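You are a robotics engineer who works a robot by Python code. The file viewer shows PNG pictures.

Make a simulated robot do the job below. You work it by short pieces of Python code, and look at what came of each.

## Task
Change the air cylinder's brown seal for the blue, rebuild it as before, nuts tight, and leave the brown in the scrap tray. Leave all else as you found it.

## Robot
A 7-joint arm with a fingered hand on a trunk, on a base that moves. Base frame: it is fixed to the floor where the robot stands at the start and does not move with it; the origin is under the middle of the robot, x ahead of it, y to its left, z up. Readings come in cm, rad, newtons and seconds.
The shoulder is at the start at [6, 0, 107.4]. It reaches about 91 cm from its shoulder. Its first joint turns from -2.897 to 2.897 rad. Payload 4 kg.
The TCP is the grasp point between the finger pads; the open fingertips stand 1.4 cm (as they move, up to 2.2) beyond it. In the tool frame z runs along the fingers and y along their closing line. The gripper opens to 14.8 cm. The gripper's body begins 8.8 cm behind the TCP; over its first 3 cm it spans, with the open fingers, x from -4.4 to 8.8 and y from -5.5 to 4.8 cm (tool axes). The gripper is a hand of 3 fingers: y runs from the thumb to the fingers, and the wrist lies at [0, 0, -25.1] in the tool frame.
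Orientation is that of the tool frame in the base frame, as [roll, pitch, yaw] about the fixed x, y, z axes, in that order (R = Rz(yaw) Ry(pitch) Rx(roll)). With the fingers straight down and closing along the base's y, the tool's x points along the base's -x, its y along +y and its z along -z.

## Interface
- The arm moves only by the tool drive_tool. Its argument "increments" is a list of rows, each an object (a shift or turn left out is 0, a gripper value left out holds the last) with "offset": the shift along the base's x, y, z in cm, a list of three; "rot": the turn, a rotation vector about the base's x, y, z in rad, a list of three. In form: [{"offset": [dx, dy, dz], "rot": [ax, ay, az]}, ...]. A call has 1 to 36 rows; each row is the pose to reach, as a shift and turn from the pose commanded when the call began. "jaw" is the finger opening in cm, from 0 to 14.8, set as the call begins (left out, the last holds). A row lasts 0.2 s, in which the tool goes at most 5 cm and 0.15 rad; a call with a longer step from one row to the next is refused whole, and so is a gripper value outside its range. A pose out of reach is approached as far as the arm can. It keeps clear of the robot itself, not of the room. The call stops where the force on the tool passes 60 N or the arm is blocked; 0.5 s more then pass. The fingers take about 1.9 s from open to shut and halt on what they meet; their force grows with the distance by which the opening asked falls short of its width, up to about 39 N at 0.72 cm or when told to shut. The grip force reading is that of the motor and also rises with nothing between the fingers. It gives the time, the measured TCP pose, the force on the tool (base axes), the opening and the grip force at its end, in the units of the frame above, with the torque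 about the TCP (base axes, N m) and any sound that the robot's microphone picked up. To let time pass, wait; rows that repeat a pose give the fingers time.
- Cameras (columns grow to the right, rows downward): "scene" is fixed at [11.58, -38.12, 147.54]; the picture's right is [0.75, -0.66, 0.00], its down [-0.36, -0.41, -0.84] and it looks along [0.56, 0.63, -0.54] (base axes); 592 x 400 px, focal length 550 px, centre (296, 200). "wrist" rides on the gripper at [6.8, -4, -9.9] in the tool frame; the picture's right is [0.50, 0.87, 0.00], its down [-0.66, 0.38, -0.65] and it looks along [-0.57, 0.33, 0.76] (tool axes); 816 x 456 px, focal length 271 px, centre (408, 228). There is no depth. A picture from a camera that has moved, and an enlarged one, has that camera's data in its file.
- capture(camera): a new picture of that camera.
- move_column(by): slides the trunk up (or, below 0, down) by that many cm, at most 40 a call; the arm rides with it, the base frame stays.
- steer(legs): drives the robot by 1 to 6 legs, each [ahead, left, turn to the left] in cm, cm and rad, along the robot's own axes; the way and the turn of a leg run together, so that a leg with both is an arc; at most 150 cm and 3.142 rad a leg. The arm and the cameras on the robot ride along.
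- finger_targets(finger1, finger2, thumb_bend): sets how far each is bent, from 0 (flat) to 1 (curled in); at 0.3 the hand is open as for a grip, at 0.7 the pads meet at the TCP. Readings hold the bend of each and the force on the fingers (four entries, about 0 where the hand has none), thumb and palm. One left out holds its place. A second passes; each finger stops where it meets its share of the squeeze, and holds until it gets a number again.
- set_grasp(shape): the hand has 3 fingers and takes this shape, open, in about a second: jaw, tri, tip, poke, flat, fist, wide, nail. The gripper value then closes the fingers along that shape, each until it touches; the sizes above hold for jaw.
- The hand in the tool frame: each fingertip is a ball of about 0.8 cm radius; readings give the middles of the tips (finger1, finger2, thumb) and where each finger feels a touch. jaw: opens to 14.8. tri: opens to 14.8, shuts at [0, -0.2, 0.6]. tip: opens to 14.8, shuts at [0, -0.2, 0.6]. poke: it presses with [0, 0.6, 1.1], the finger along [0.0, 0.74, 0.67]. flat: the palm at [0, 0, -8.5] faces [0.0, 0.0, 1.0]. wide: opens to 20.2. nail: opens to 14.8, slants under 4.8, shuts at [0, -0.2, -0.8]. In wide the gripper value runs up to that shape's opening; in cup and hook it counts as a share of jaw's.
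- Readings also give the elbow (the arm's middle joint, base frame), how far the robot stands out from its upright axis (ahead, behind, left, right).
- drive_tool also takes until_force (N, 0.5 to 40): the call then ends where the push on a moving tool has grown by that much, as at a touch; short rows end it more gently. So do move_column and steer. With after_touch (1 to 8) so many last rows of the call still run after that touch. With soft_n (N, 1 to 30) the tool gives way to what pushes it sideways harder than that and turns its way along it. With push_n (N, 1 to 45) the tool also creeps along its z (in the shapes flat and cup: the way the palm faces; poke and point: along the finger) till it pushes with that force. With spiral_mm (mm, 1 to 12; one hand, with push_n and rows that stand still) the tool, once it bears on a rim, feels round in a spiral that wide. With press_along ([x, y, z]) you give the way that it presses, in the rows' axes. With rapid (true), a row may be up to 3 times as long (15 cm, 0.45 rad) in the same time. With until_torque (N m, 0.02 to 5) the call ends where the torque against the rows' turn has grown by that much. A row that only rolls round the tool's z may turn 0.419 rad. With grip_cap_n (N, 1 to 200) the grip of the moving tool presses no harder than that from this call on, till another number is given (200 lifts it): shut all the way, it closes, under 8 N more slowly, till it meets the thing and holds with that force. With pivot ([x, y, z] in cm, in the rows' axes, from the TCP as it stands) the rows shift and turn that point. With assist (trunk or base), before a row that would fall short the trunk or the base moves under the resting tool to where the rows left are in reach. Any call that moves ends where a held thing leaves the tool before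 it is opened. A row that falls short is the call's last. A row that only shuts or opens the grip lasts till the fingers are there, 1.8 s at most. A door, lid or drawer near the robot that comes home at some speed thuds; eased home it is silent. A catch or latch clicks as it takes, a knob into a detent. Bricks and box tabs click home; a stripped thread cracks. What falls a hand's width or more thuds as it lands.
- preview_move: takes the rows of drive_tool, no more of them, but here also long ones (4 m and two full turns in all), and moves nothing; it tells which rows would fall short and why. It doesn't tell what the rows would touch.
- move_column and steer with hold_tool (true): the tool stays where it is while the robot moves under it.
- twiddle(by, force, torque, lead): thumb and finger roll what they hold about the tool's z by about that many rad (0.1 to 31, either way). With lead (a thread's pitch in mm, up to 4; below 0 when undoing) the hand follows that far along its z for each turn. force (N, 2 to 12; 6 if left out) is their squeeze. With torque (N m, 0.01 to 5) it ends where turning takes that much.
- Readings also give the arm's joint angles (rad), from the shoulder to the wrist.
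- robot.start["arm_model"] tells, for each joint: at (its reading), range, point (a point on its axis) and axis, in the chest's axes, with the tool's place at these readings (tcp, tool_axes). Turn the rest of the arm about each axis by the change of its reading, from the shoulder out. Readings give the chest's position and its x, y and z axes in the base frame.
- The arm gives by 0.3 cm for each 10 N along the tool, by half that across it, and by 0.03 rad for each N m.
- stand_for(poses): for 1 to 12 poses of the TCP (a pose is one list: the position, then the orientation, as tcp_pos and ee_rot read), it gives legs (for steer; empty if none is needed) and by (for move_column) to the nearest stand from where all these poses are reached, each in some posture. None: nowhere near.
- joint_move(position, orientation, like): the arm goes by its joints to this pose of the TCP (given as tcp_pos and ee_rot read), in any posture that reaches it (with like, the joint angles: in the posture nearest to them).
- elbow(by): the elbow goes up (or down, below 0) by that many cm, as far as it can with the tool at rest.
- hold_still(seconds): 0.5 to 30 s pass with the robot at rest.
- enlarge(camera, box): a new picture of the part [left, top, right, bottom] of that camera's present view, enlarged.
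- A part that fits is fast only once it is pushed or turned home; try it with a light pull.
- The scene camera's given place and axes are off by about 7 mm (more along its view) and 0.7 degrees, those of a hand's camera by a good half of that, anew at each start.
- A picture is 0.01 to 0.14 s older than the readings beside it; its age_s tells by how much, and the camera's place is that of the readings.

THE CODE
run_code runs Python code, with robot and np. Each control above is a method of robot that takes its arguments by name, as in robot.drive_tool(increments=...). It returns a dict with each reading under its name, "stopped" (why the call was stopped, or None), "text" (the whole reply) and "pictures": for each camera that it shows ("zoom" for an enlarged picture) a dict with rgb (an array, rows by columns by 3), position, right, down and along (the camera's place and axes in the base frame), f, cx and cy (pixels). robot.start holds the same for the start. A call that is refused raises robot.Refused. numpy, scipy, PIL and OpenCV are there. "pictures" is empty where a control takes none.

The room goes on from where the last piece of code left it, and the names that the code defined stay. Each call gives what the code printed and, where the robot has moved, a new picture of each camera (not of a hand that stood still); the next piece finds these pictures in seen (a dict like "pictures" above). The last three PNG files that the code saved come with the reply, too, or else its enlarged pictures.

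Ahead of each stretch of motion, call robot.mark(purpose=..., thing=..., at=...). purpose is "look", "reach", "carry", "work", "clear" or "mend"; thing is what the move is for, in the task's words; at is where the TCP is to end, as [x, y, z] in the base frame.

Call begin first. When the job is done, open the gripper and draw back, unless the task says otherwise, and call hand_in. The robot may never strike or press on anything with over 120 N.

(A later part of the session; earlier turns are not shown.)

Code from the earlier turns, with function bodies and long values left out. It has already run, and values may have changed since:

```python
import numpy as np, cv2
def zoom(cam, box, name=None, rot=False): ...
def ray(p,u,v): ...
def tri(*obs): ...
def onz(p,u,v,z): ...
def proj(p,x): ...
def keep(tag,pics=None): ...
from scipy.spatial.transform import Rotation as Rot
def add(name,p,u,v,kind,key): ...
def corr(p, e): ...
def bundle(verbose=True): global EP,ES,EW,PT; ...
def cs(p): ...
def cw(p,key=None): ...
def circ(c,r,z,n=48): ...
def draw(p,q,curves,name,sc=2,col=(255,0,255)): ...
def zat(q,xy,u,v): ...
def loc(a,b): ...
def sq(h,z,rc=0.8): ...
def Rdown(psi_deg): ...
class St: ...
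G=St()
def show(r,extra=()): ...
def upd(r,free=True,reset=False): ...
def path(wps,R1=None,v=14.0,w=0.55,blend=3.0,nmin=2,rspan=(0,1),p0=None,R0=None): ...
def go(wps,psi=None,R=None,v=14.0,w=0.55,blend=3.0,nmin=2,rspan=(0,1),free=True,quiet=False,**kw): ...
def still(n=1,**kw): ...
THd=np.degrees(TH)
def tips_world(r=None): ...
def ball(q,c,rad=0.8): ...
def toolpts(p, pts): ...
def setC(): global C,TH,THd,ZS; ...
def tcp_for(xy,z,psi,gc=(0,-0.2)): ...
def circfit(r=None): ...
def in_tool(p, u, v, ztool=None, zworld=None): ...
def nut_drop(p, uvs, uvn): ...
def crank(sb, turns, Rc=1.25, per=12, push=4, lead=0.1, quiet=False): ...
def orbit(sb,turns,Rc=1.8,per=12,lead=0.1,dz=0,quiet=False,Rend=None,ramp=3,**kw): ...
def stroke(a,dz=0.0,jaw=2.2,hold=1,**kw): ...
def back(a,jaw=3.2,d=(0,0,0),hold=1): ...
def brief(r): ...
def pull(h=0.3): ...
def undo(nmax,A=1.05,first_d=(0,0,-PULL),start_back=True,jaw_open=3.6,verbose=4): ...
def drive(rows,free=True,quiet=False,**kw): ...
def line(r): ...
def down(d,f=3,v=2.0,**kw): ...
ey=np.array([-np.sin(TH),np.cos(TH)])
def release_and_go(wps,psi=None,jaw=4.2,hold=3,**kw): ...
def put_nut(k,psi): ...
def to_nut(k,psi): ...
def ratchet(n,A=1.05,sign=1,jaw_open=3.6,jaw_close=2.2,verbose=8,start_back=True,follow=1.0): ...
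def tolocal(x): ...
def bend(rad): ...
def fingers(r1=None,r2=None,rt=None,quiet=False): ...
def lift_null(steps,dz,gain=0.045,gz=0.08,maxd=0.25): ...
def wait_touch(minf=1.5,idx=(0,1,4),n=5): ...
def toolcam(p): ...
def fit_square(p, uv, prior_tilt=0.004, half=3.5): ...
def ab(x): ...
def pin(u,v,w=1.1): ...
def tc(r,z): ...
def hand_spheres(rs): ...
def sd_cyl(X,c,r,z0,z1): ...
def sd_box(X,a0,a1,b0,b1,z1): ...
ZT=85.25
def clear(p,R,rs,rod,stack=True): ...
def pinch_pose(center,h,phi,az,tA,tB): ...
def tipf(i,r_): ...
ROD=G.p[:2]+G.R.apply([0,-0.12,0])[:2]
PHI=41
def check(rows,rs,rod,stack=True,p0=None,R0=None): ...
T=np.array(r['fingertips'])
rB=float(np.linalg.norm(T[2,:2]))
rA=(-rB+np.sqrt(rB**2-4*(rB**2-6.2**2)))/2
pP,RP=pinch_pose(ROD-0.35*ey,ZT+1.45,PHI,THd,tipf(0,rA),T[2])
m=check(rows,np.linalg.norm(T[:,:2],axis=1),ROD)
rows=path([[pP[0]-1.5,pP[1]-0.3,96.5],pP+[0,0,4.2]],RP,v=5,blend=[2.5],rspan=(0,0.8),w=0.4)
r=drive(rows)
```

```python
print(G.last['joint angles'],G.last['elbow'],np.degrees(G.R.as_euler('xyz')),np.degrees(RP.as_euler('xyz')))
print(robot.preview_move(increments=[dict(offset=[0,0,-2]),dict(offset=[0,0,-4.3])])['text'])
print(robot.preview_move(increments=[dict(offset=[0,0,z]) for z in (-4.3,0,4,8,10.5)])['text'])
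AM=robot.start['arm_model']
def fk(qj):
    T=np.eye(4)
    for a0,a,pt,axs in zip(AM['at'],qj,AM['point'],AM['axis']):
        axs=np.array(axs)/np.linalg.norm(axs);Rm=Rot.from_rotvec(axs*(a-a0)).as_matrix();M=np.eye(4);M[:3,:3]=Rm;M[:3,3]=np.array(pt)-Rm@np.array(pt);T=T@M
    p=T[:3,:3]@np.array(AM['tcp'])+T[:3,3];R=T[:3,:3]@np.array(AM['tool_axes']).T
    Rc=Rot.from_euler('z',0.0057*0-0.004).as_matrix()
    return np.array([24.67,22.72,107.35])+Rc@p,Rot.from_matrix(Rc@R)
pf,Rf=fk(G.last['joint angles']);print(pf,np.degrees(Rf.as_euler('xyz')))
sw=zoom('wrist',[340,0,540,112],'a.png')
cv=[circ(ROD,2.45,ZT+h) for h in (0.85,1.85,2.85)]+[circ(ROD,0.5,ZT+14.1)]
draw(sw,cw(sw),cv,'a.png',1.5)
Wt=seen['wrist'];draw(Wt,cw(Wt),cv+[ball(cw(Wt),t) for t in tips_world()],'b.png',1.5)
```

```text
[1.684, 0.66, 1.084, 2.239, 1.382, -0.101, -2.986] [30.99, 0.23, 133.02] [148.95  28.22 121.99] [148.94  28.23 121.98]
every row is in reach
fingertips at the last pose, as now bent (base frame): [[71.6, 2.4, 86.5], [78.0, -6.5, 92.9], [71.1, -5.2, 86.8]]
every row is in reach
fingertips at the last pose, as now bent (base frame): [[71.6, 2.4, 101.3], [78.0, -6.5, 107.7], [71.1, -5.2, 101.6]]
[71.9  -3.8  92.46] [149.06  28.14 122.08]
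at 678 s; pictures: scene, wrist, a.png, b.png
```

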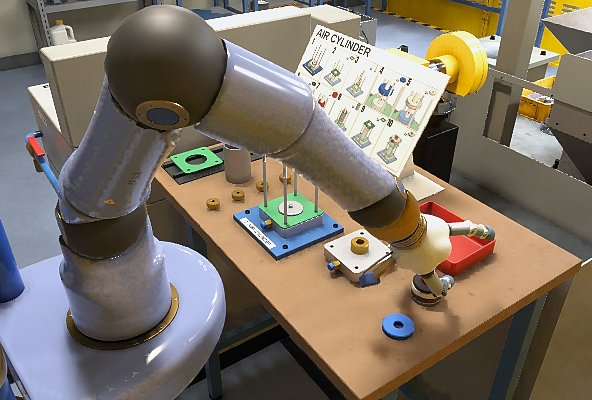

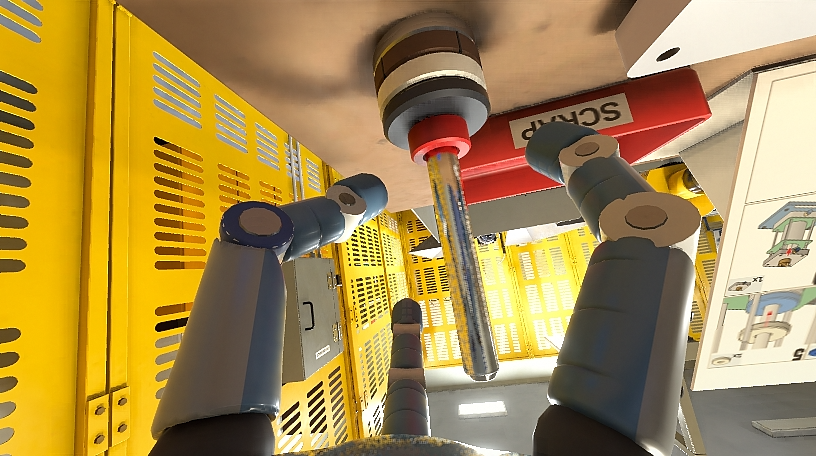

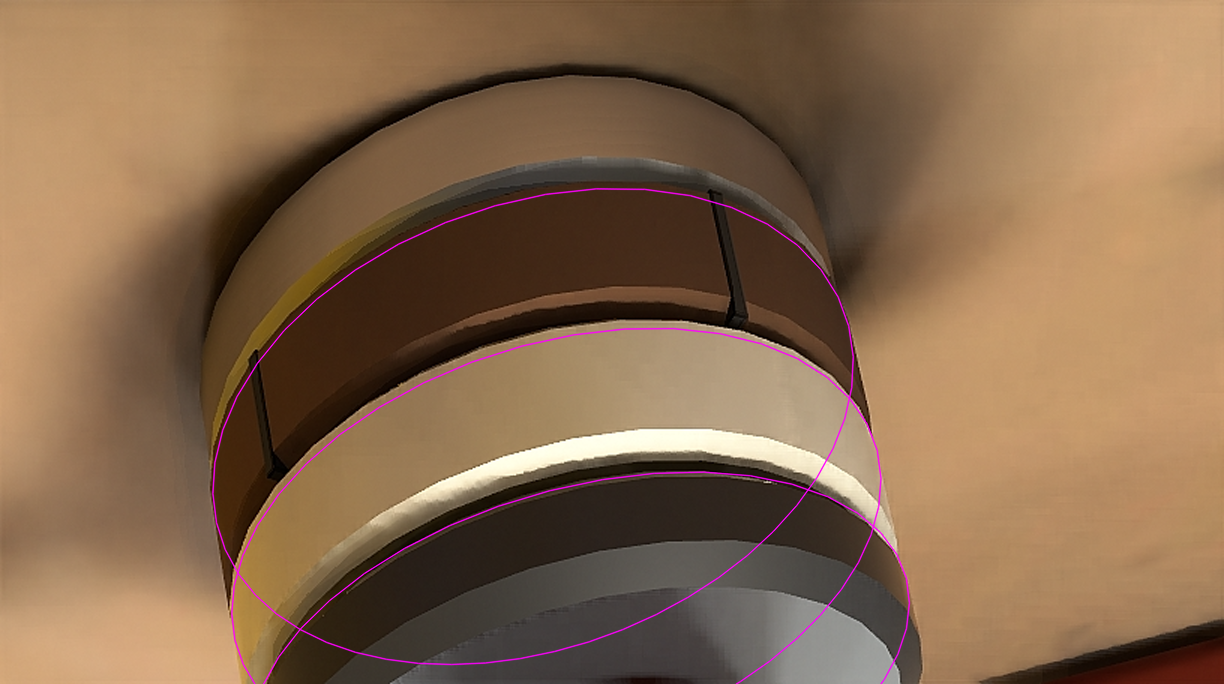

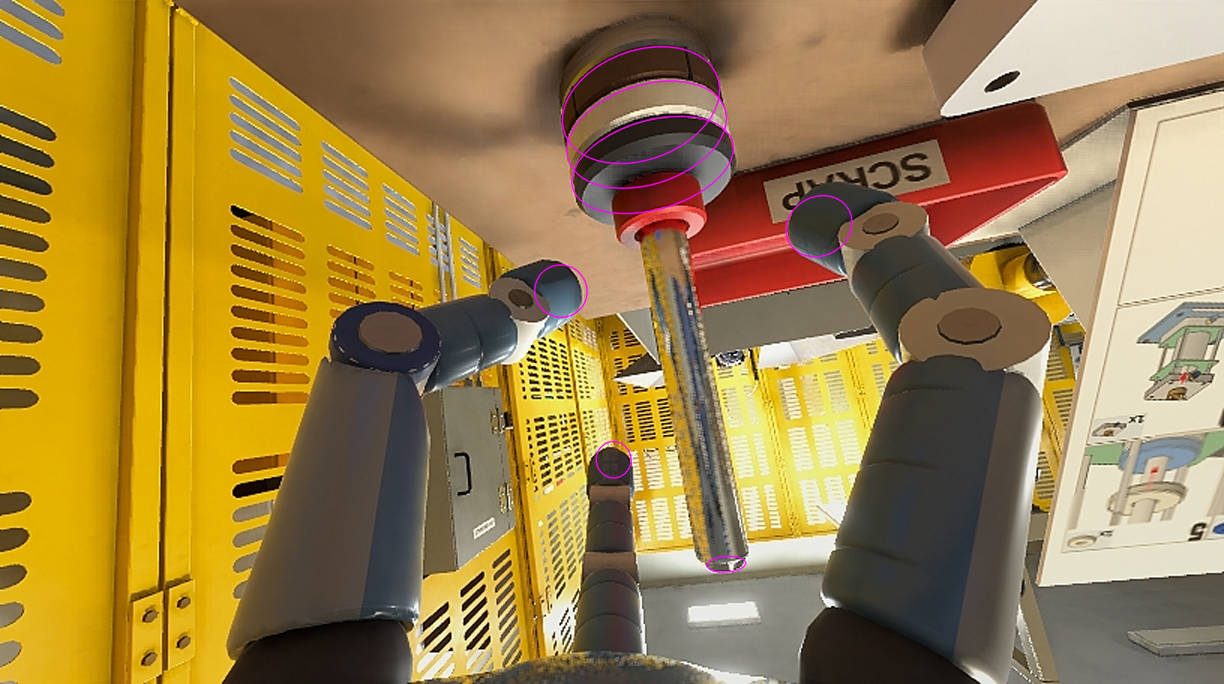

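```python
T=np.array(G.last['fingertips'])
tw=toolpts(Wt,[tipf(0,5.0),T[2],T[0]]);print([tolocal(t)-[*tolocal([*ROD,0])[:2],0] for t in tw])
dz=86.56-(tw[0][2]+tw[1][2])/2;print(dz)
def column(by,**kw):
    r=robot.move_column(by=float(by),**kw);G.last=r
    if r['stopped']: upd(r,reset=True)
    else: G.p=G.p+[0,0,by];upd(r)
    print(line(r),r['trunk travel left (down, up)']);return r
r=column(dz,until_force=6)
sw=zoom('wrist',[330,110,630,278],'a.png')
tw=toolpts(sw,[tipf(0,5.0),G.last['fingertips'][2]]);print([tolocal(t)-[*tolocal([*ROD,0])[:2],0] for t in tw])
cv=[circ(ROD,2.45,ZT+h) for h in (0.8,1.8)]
draw(sw,cw(sw),cv+[ball(cw(sw),t,0.75) for t in tw],'a.png',1.5)
```

```text
[array([ 0.05,  2.65, 91.17]), array([ 0.05, -3.48, 91.17]), array([-0.32,  3.98, 91.01])]
-4.612921861789687
t=682.0 p=[71.87, -3.88, 87.84] cmd=[71.87 -3.86 87.74] rpy=[149.   28.2 122. ] F=[-0.6, 0.1, -0.6] T=[-0.01, -0.02, 0.01] gap=6.13 ff=[0.1, 0.0, 0.0, 0.0] tips=[[5.53, 3.2, 0.49], [-7.1, 4.09, 0.66], [0.11, -1.94, 0.57]] j7=-3.007 [-46.3, 12.7]
[array([ 0.02,  2.73, 86.72]), array([ 0.02, -3.4 , 86.72])]
at 682 s; pictures: scene, wrist, a.png
```

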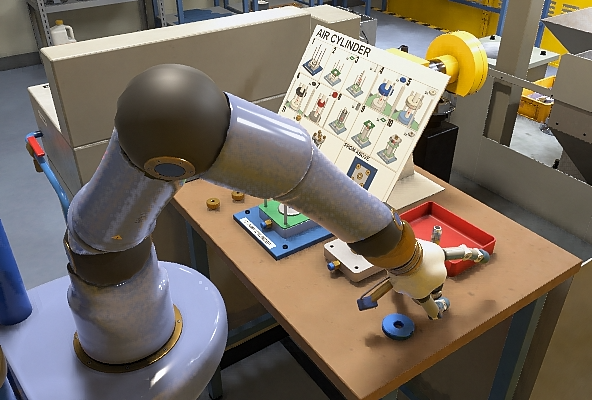

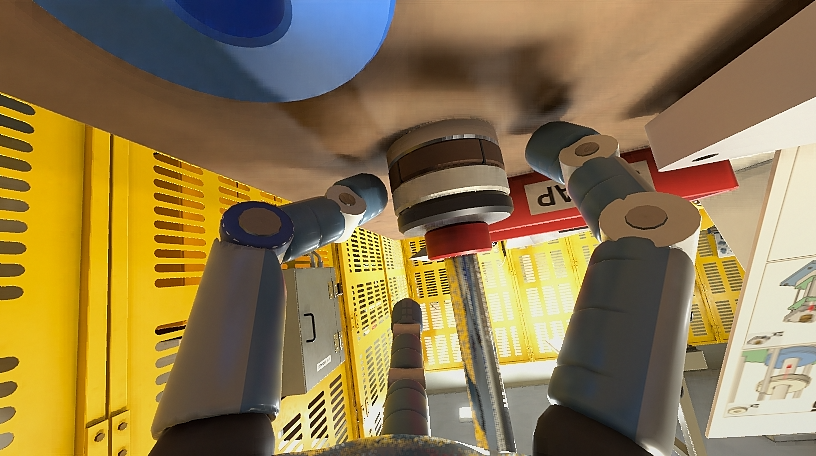

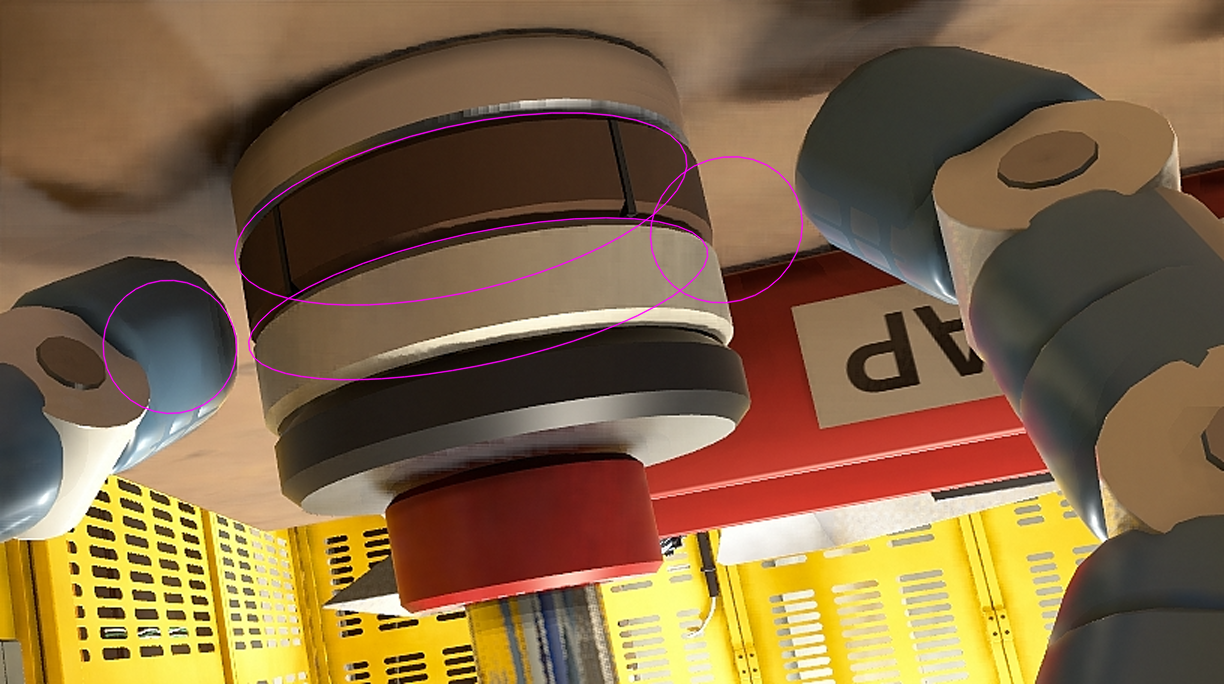

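```python
r=go([G.p+np.r_[0.2*ey,-0.17]],v=1,quiet=True);print(line(r))
r=fingers(r1=4.1)
wait_touch(3,idx=(0,4),n=3)
def pinch_view(name='a.png'):
    sw=zoom('wrist',[330,110,630,278])
    tw=toolpts(sw,[G.last['fingertips'][0],G.last['fingertips'][2]]);print([tolocal(t)-[*tolocal([*ROD,0])[:2],0] for t in tw])
    draw(sw,cw(sw),[ball(cw(sw),t,0.75) for t in tw],name,1.2)
pinch_view()
```

```text
t=682.7 p=[71.96, -3.81, 87.84] cmd=[71.91 -3.68 87.61] rpy=[149.   28.3 122.2] F=[0.3, -1.2, 0.2] T=[0.02, -0.02, -0.02] gap=6.13 ff=[0.0, 0.0, 0.0, 0.0] tips=[[5.53, 3.2, 0.49], [-7.1, 4.09, 0.66], [0.11, -1.94, 0.57]] j7=-2.937
t=684.0 p=[71.95, -3.79, 87.85] cmd=[71.91 -3.68 87.61] rpy=[149.   28.2 122. ] F=[0.0, 1.2, -0.2] T=[-0.05, 0.01, -0.03] gap=4.51 ff=[5.0, 0.1, 4.0, 0.1] tips=[[4.14, 2.42, 0.68], [-7.1, 4.09, 0.66], [0.0, -2.01, 0.68]] j7=-2.934 mean force=[-0.13, 0.88, 0.08] touch=[[3.76, 1.92, 0.62], None, [0.34, -1.41, 0.69]] 4.6 [0.48, 0.3, 0.64]
[array([ 0.02,  2.76, 86.47]), array([ 0. , -3.3, 86.4])]
at 684 s; pictures: scene, wrist, a.png
```

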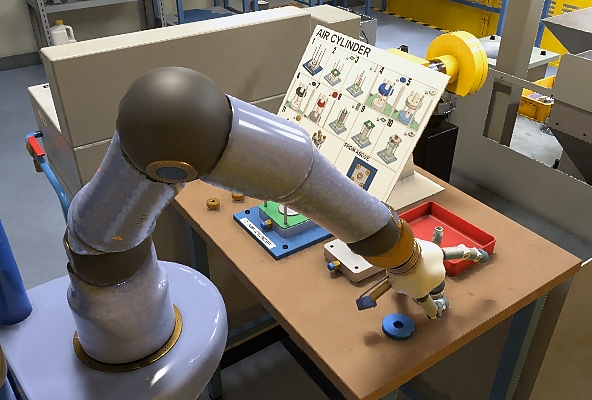

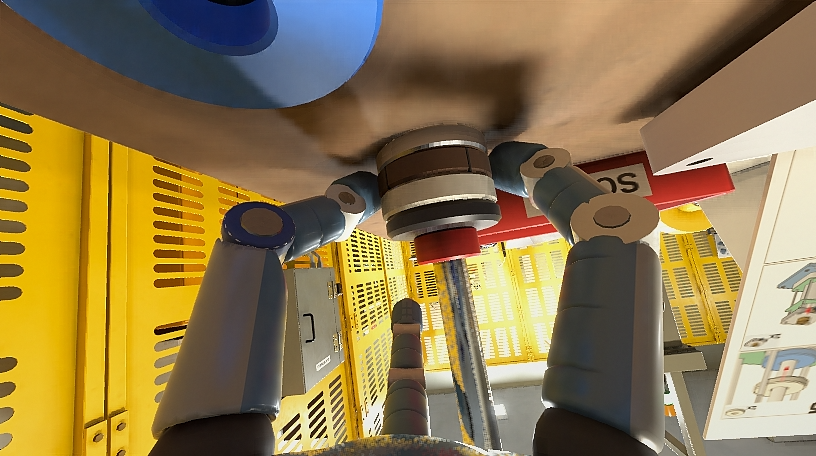

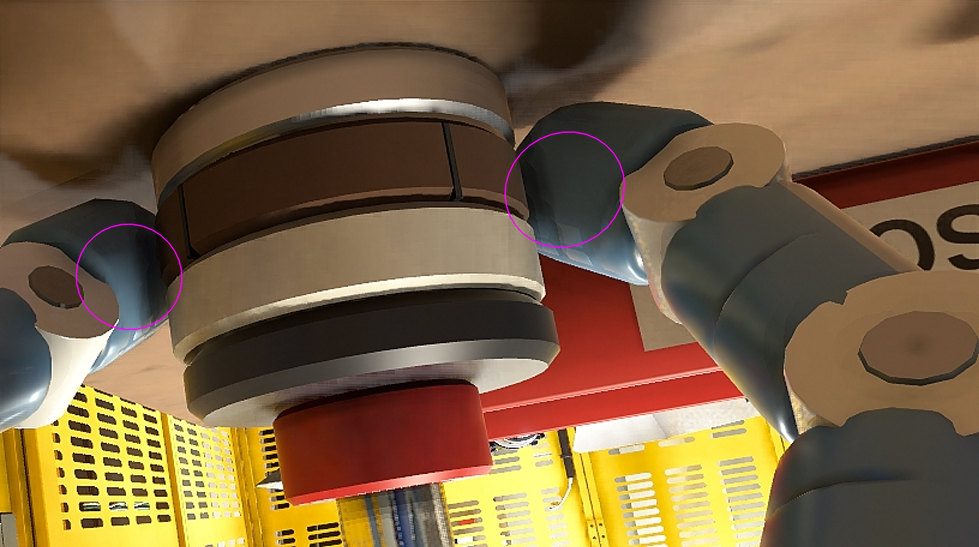

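```python
STACKSPOT=loc(-6.5,-23.5)
robot.mark(purpose='carry',thing='brown seal with the rings on it',at=[*STACKSPOT,87])
r=column(2.0,until_force=5)
pinch_view()
```

```text
t=686.2 p=[71.91, -3.82, 89.67] cmd=[71.91 -3.71 89.62] rpy=[149.   28.4 122.1] F=[-0.2, 0.2, -3.7] T=[-0.08, -0.04, -0.02] gap=4.47 ff=[4.7, 0.0, 5.1, 0.3] tips=[[4.06, 2.25, 0.71], [-7.1, 4.09, 0.66], [0.07, -1.88, 0.83]] j7=-2.957 touch=[[3.7, 1.77, 0.73], None, [0.34, -1.65, 0.82]] [-48.3, 10.7]
[array([ 0.16,  2.54, 88.28]), array([ 0.31, -3.2 , 88.21])]
at 686 s; pictures: scene, wrist, a.png
```

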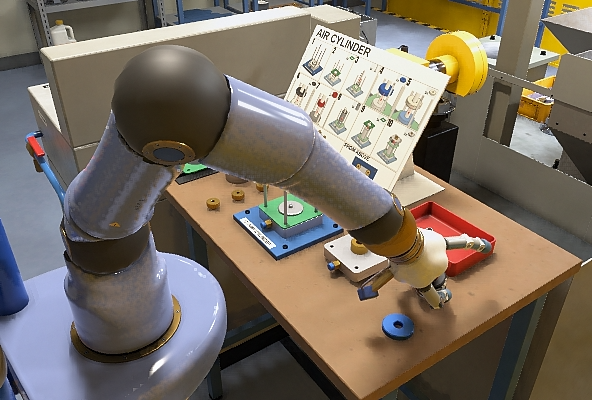

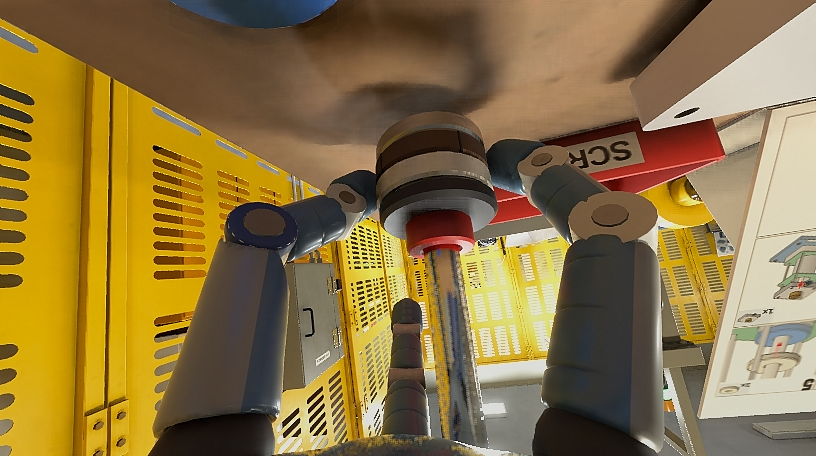

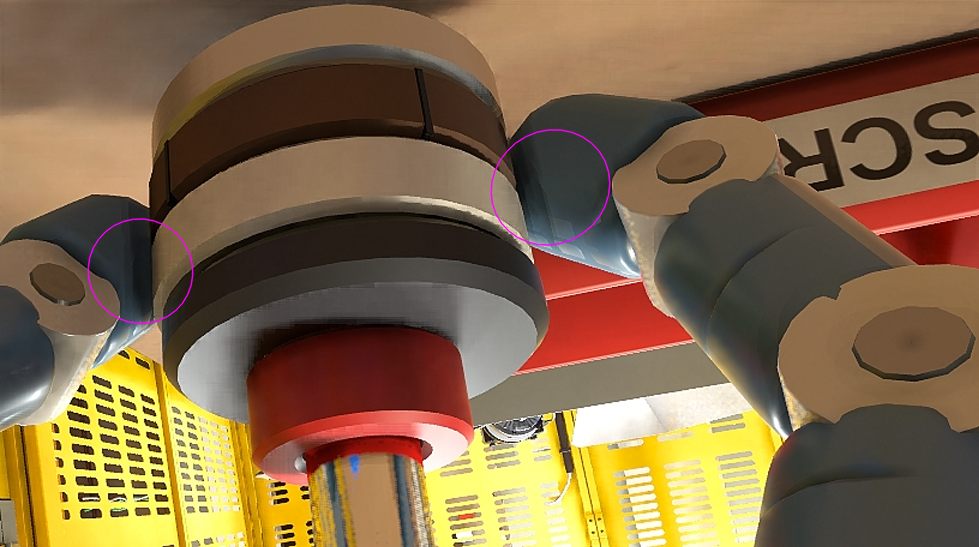

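```python
robot.mark(purpose='mend',thing='piston rod',at=list(G.p+[0,0,-2]))
r=column(-1.95,until_force=8)
pinch_view()
k3=zoom('scene',[370,210,500,320],'c.png')
```

```text
t=688.4 p=[71.87, -3.72, 87.85] cmd=[71.9  -3.71 87.7 ] rpy=[149.   28.2 122.2] F=[-0.3, 0.1, 0.4] T=[0.0, 0.03, 0.01] gap=4.46 ff=[5.5, 0.0, 6.0, 0.1] tips=[[4.06, 2.25, 0.71], [-7.1, 4.09, 0.66], [0.01, -1.99, 0.74]] j7=-2.96 touch=[[3.75, 1.89, 0.6], None, [0.3, -1.52, 0.9]] [-46.3, 12.7]
[array([ 0.13,  2.68, 86.57]), array([ 0.2 , -3.18, 86.53])]
at 688 s; pictures: scene, wrist, a.png, c.png
```

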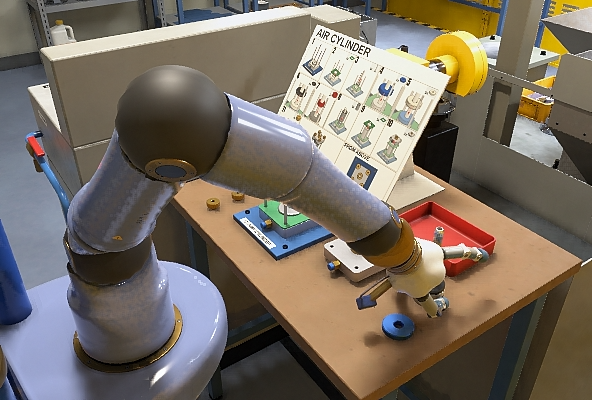

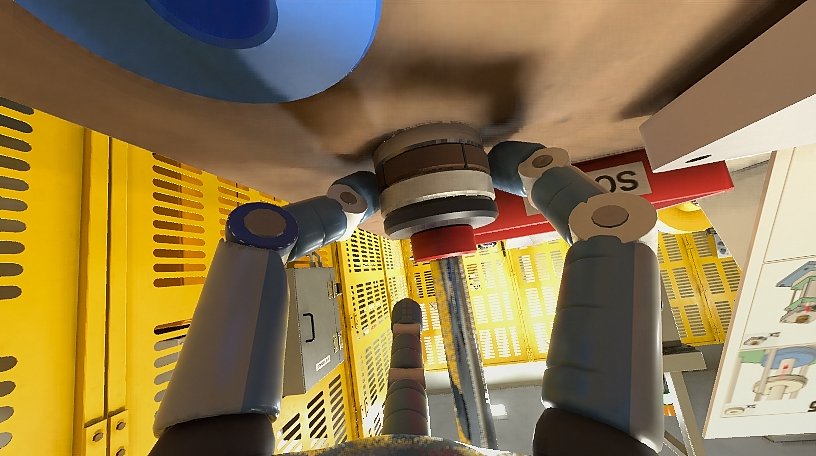

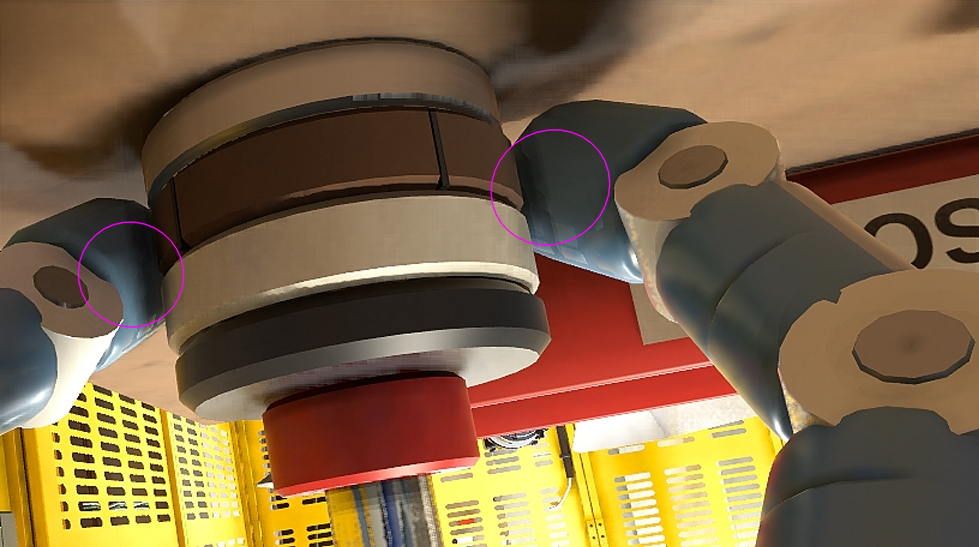

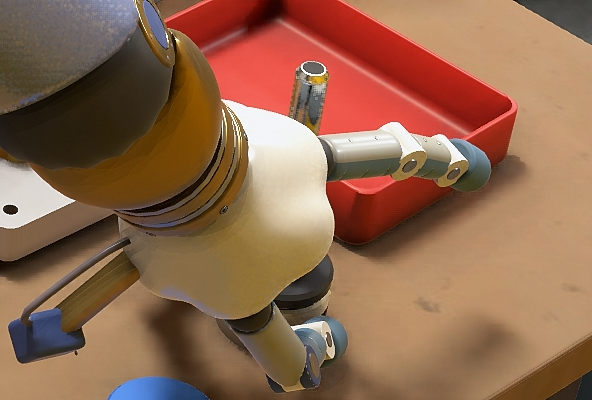

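```python
robot.mark(purpose='mend',thing='brown seal',at=list(G.p+[0,0,0.3]))
r=fingers(r1=5.8)
r=go([G.p+np.r_[-0.2*ey,0.1],G.p+np.r_[-0.15*ey,0.3]],v=1,blend=0.1)
pinch_view('a.png')
r=fingers(r1=4.1)
wait_touch(3,idx=(0,4),n=3)
pinch_view('b.png')
r=column(0.6,until_force=5)
pinch_view('c.png')
```

```text
t=689.7 p=[71.89, -3.74, 87.87] cmd=[71.9  -3.71 87.7 ] rpy=[149.   28.2 122. ] F=[0.4, -0.1, -0.2] T=[0.02, 0.02, -0.01] gap=5.31 ff=[0.0, 0.0, 0.2, 0.0] tips=[[5.09, 2.87, 0.71], [-7.1, 4.09, 0.66], [0.02, -1.61, 0.72]] j7=-2.965 mean force=[-0.21, -0.65, -0.33] 0.2 [0.43, 0.3, 0.67]
t=690.6 p=[71.88, -3.76, 88.18] cmd=[71.88 -3.84 88.03] rpy=[149.   28.2 122. ] F=[-1.1, -0.2, -0.3] T=[0.0, 0.0, -0.01] gap=5.58 ff=[0.0, 0.0, 0.0, 0.1] tips=[[5.19, 2.89, 0.61], [-7.1, 4.09, 0.66], [-0.01, -1.84, 0.52]] j7=-2.934
[array([-0.22,  3.65, 86.53]), array([ 0.14, -3.36, 86.9 ])]
t=691.9 p=[71.75, -3.93, 88.22] cmd=[71.88 -3.84 88.03] rpy=[149.   28.2 122. ] F=[-0.2, -0.7, -0.6] T=[-0.01, 0.01, 0.02] gap=4.3 ff=[5.3, 0.0, 5.0, 0.0] tips=[[3.91, 2.31, 0.57], [-7.1, 4.09, 0.66], [-0.04, -1.96, 0.7]] j7=-2.934 mean force=[0.04, 0.54, -0.28] touch=[[3.6, 1.85, 0.7], None, [0.4, -1.47, 0.75]] 4.9 [0.5, 0.3, 0.64]
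[array([ 0.12,  2.4 , 86.98]), array([ 0.16, -3.41, 86.81])]
t=692.9 p=[71.91, -3.91, 88.87] cmd=[71.89 -3.85 88.67] rpy=[149.   28.4 122.2] F=[-0.1, -0.7, -3.8] T=[-0.03, 0.01, -0.01] gap=4.23 ff=[5.5, 0.1, 5.5, 0.0] tips=[[3.94, 2.2, 0.68], [-7.1, 4.09, 0.66], [-0.06, -1.91, 0.61]] j7=-2.934 touch=[[3.7, 1.93, 0.59], None, [0.4, -1.51, 0.55]] [-46.9, 12.1]
[array([ 0.32,  2.26, 87.33]), array([ 0.35, -3.47, 87.4 ])]
at 693 s; pictures: scene, wrist, a.png, b.png, c.png
```

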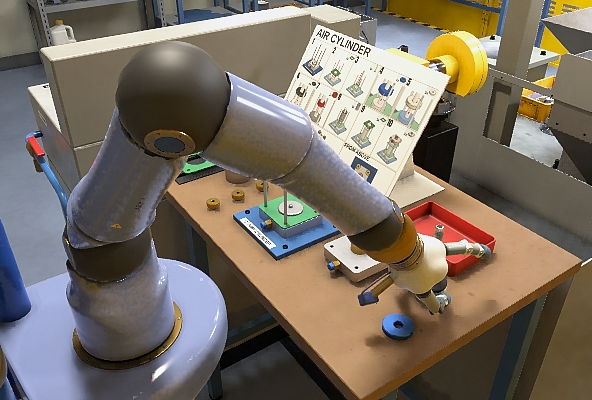

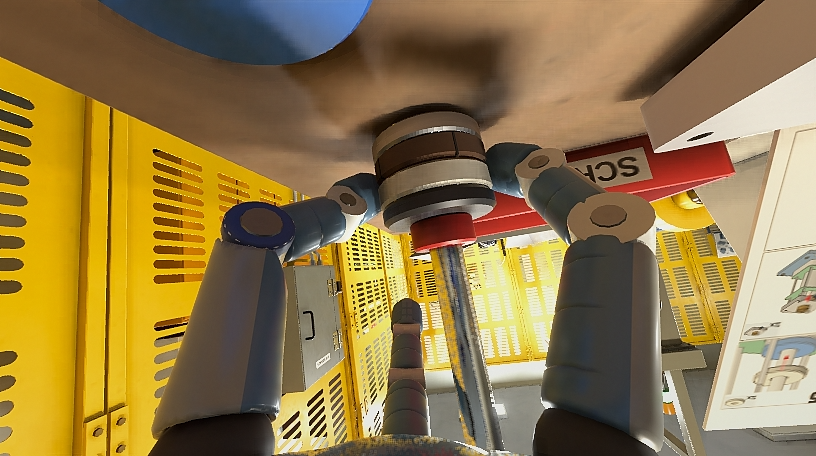

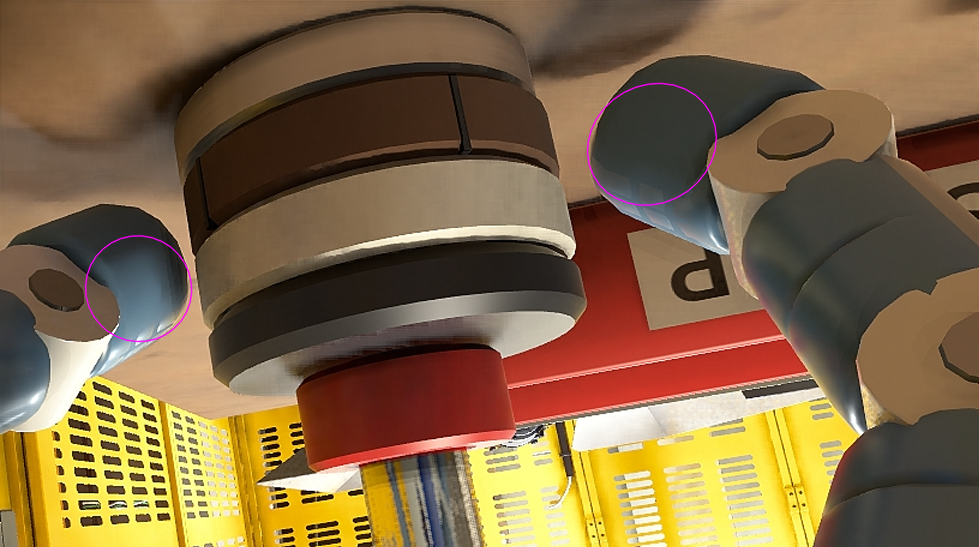

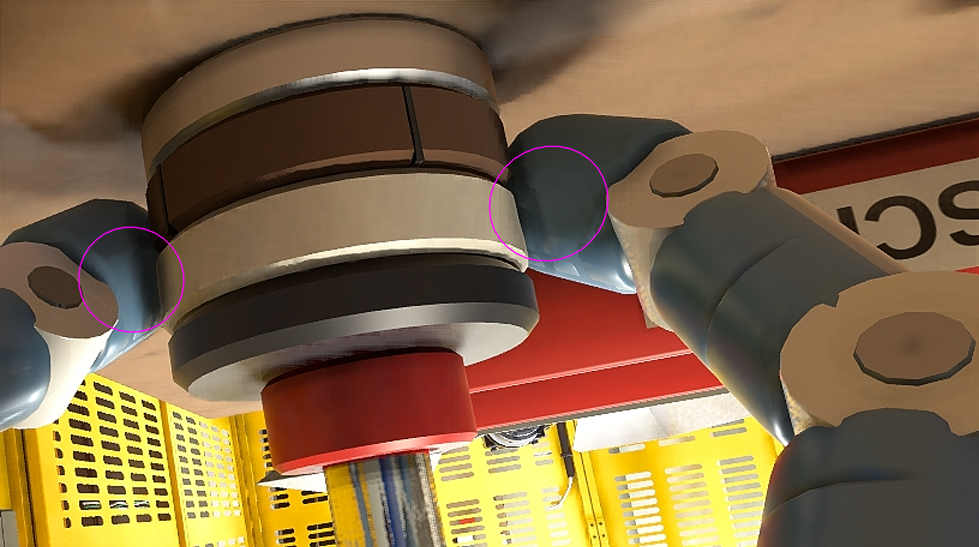

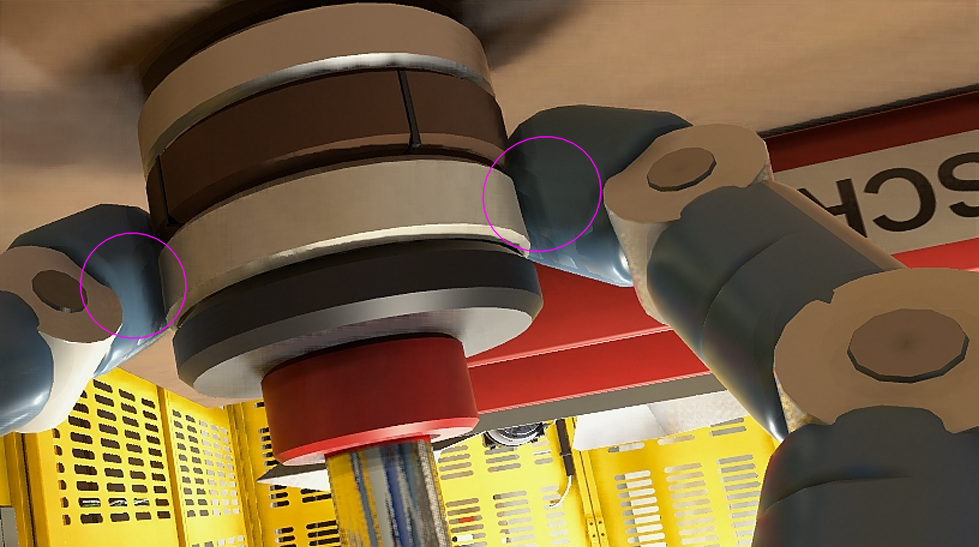

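```python
r=still(4,grip_cap_n=8,free=False)
pinch_view('a.png')
```

```text
t=693.9 p=[71.87, -3.9, 88.9] cmd=[71.89 -3.85 88.67] rpy=[149.   28.2 122. ] F=[0.4, -1.1, -3.0] T=[-0.09, 0.01, 0.02] gap=4.37 ff=[4.3, 0.1, 4.8, 0.0] tips=[[3.86, 2.37, 0.55], [-7.1, 4.09, 0.66], [0.01, -2.0, 0.7]] j7=-2.934 mean force=[-0.09, -0.24, -3.0] touch=[[3.51, 1.89, 0.66], None, [0.4, -1.54, 0.76]]
[array([ 0.32,  2.33, 87.57]), array([ 0.28, -3.49, 87.29])]
at 694 s; pictures: scene, wrist, a.png
```

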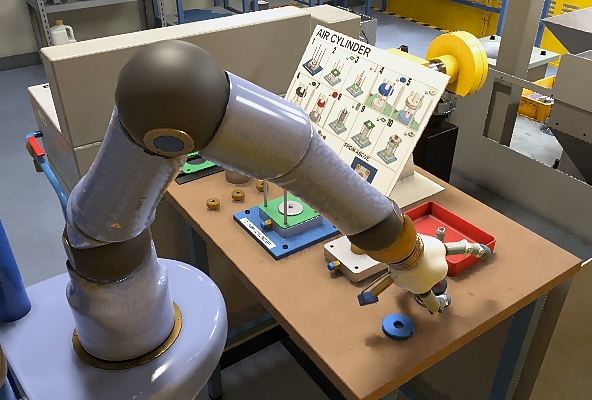

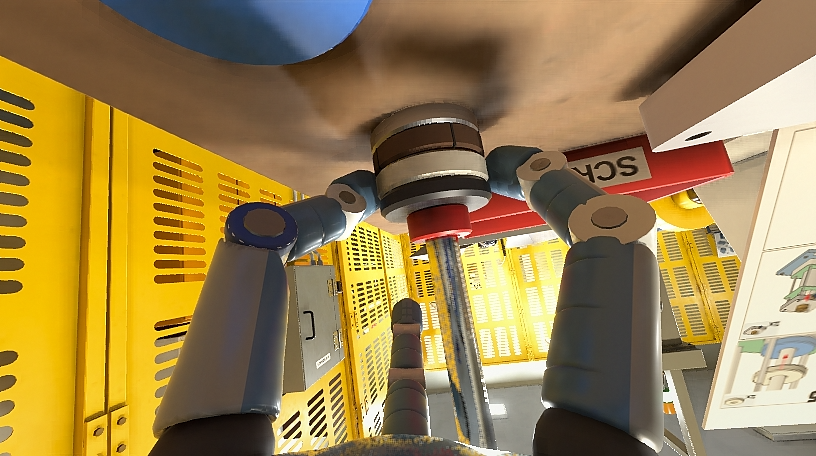

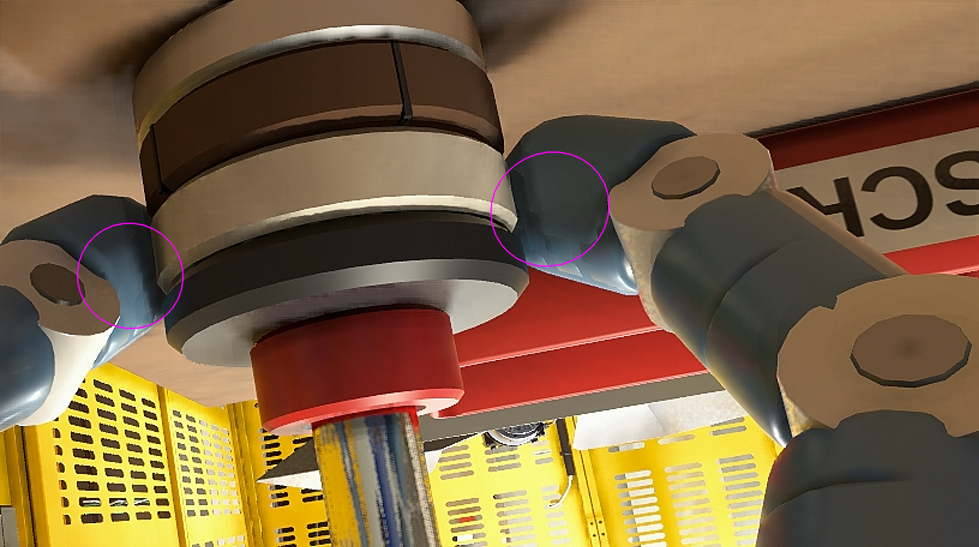

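```python
robot.mark(purpose='mend',thing='piston rod',at=list(G.p+[0,0,-0.3]))
r=column(-0.25,until_force=8)
r=fingers(r1=6.0)
r=go([G.p+np.r_[-0.2*ey,0.0]],v=1)
sw=zoom('wrist',[330,80,630,248],'a.png')
sw2=zoom('wrist',[400,330,600,456],'b.png')
k3=zoom('scene',[370,200,500,320],'c.png')
```

```text
t=694.8 p=[71.89, -3.78, 88.59] cmd=[71.89 -3.84 88.45] rpy=[149.   28.2 122. ] F=[0.5, 1.1, 0.8] T=[-0.01, -0.03, -0.02] gap=4.26 ff=[2.6, 0.0, 1.2, 0.0] tips=[[3.75, 2.08, 0.6], [-7.1, 4.09, 0.66], [-0.03, -2.18, 0.57]] j7=-2.936 touch=[[3.51, 1.82, 0.62], None, [0.42, -1.77, 0.6]] [-46.7, 12.3]
t=696.3 p=[71.72, -3.82, 88.4] cmd=[71.89 -3.84 88.45] rpy=[149.   28.2 121.9] F=[-0.6, 0.0, 0.3] T=[0.0, -0.01, 0.02] gap=5.72 ff=[0.1, 0.0, 0.3, 0.0] tips=[[5.33, 2.86, 0.61], [-7.1, 4.09, 0.66], [-0.04, -1.94, 0.6]] j7=-2.936 mean force=[-0.19, -0.45, -0.18] touch=[None, None, [0.46, -1.66, 0.54]] 0.8 [0.42, 0.3, 0.64]
t=697.2 p=[71.77, -3.99, 88.5] cmd=[71.85 -4.03 88.46] rpy=[149.   28.2 121.9] F=[0.2, 0.8, 0.4] T=[-0.01, -0.03, -0.02] gap=5.73 ff=[0.1, 0.0, 0.1, 0.0] tips=[[5.23, 3.04, 0.65], [-7.1, 4.09, 0.66], [-0.04, -1.99, 0.55]] j7=-2.892
at 697 s; pictures: scene, wrist, a.png, b.png, c.png
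```

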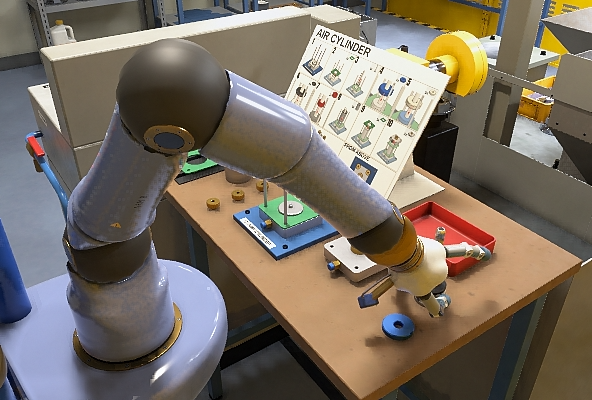

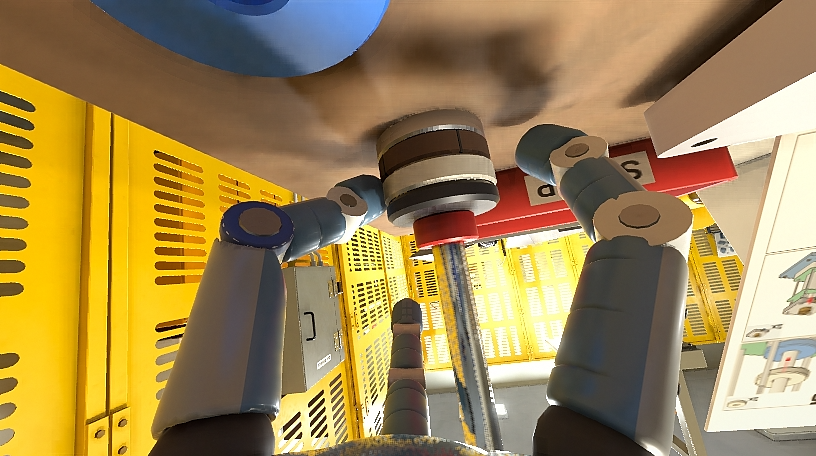

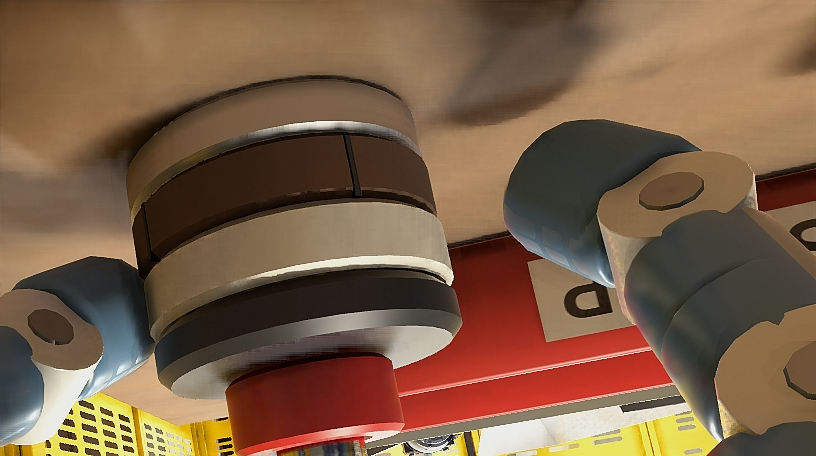

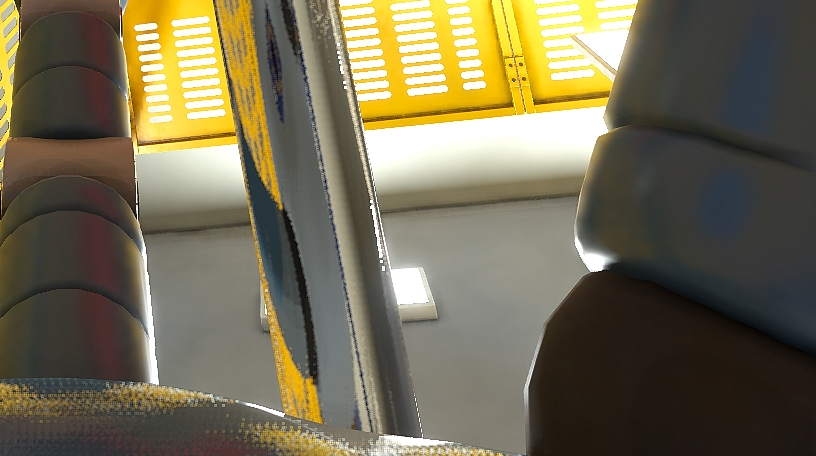

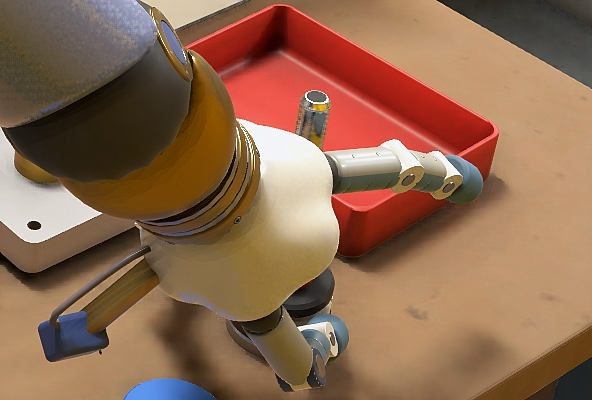

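```python
import inspect
from PIL import Image
a=robot.capture(camera='scene'); b=robot.capture(camera='wrist')
Image.fromarray(a['pictures']['scene']['rgb']).resize((1184,800),Image.LANCZOS).save('s.png')
Image.fromarray(b['pictures']['wrist']['rgb']).resize((1632,912),Image.LANCZOS).save('w.png')
```

```text
at 697 s; pictures: s.png, w.png
```

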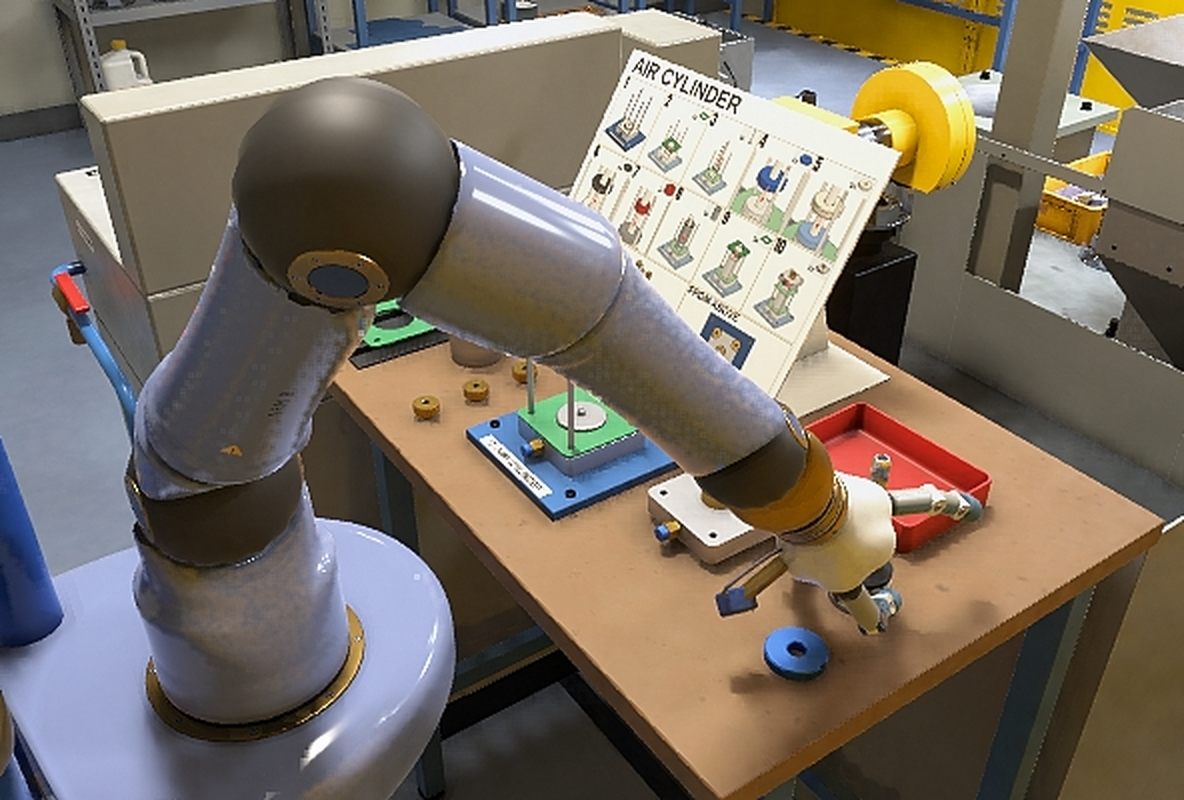

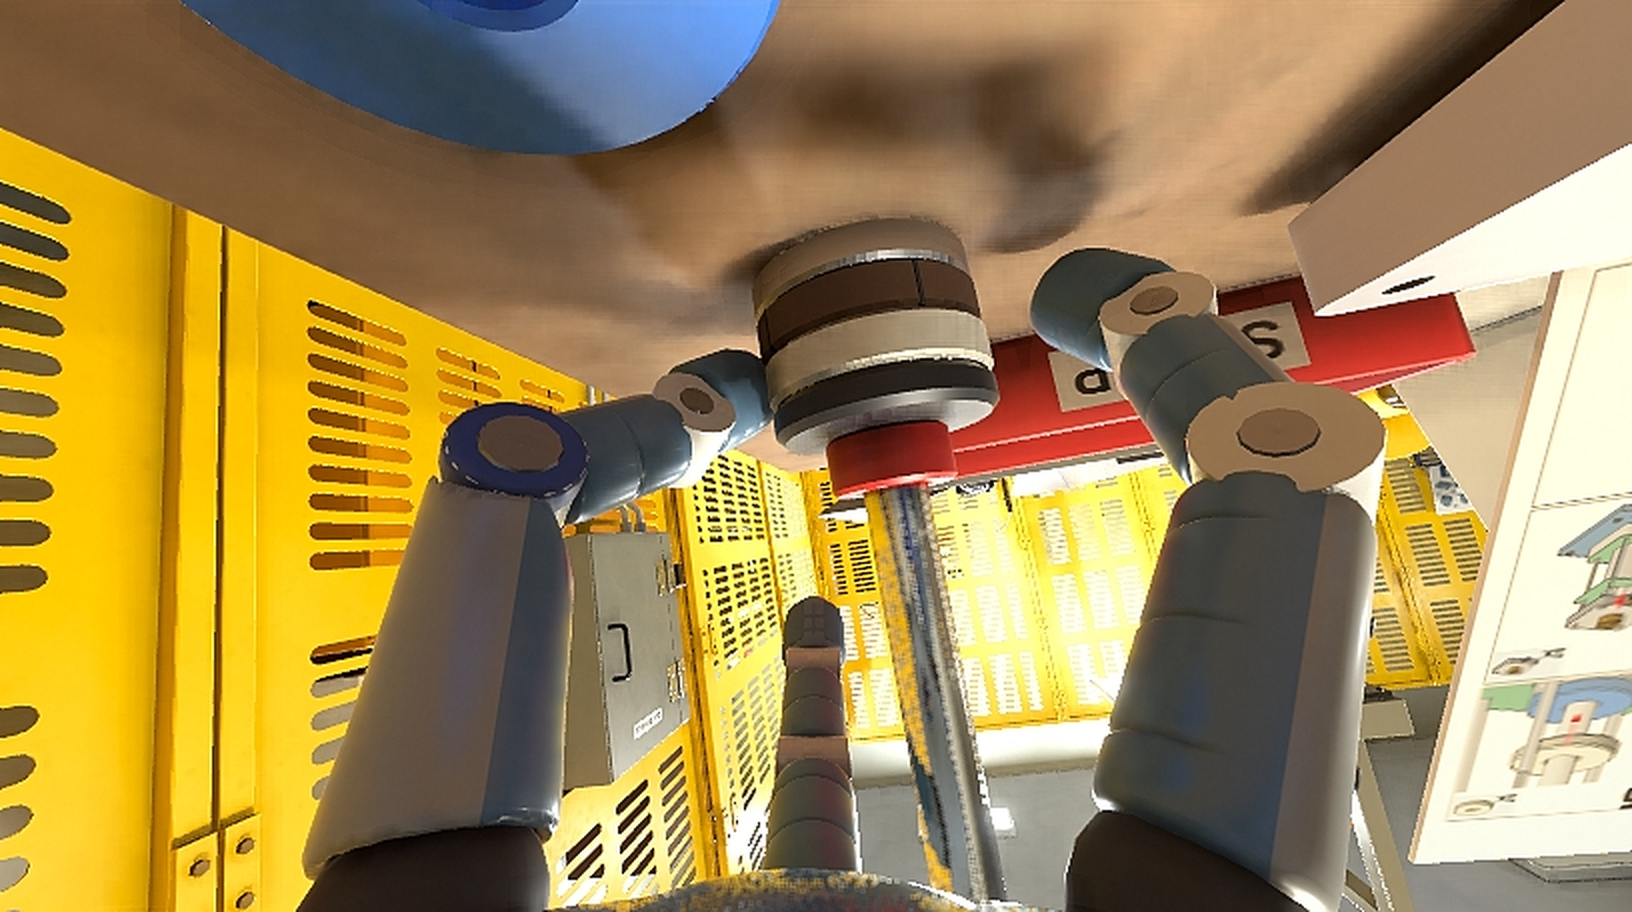

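```python
sw=zoom('wrist',[330,110,630,278])
print(sw['rgb'].shape)
q=cw(sw)
tw=toolpts(sw,[G.last['fingertips'][0],G.last['fingertips'][2]]);print(tw)
cur=[ball(q,t,0.75) for t in tw]
for z,r in((85.25,2.45),(86.05,2.45),(87.05,2.45),(88.05,2.45),(88.9,2.4),(88.9,1.3),(90.1,1.3)): cur.append(circ(ROD,r,z))
draw(sw,q,cur,'a.png',1.6)
Image.fromarray(sw['rgb']).resize((int(sw['rgb'].shape[1]*1.6),int(sw['rgb'].shape[0]*1.6)),Image.LANCZOS).save('b.png')
```

```text
(456, 816, 3)
[array([71.55,  1.89, 87.01]), array([70.95, -5.36, 87.28])]
at 697 s; pictures: a.png, b.png
```

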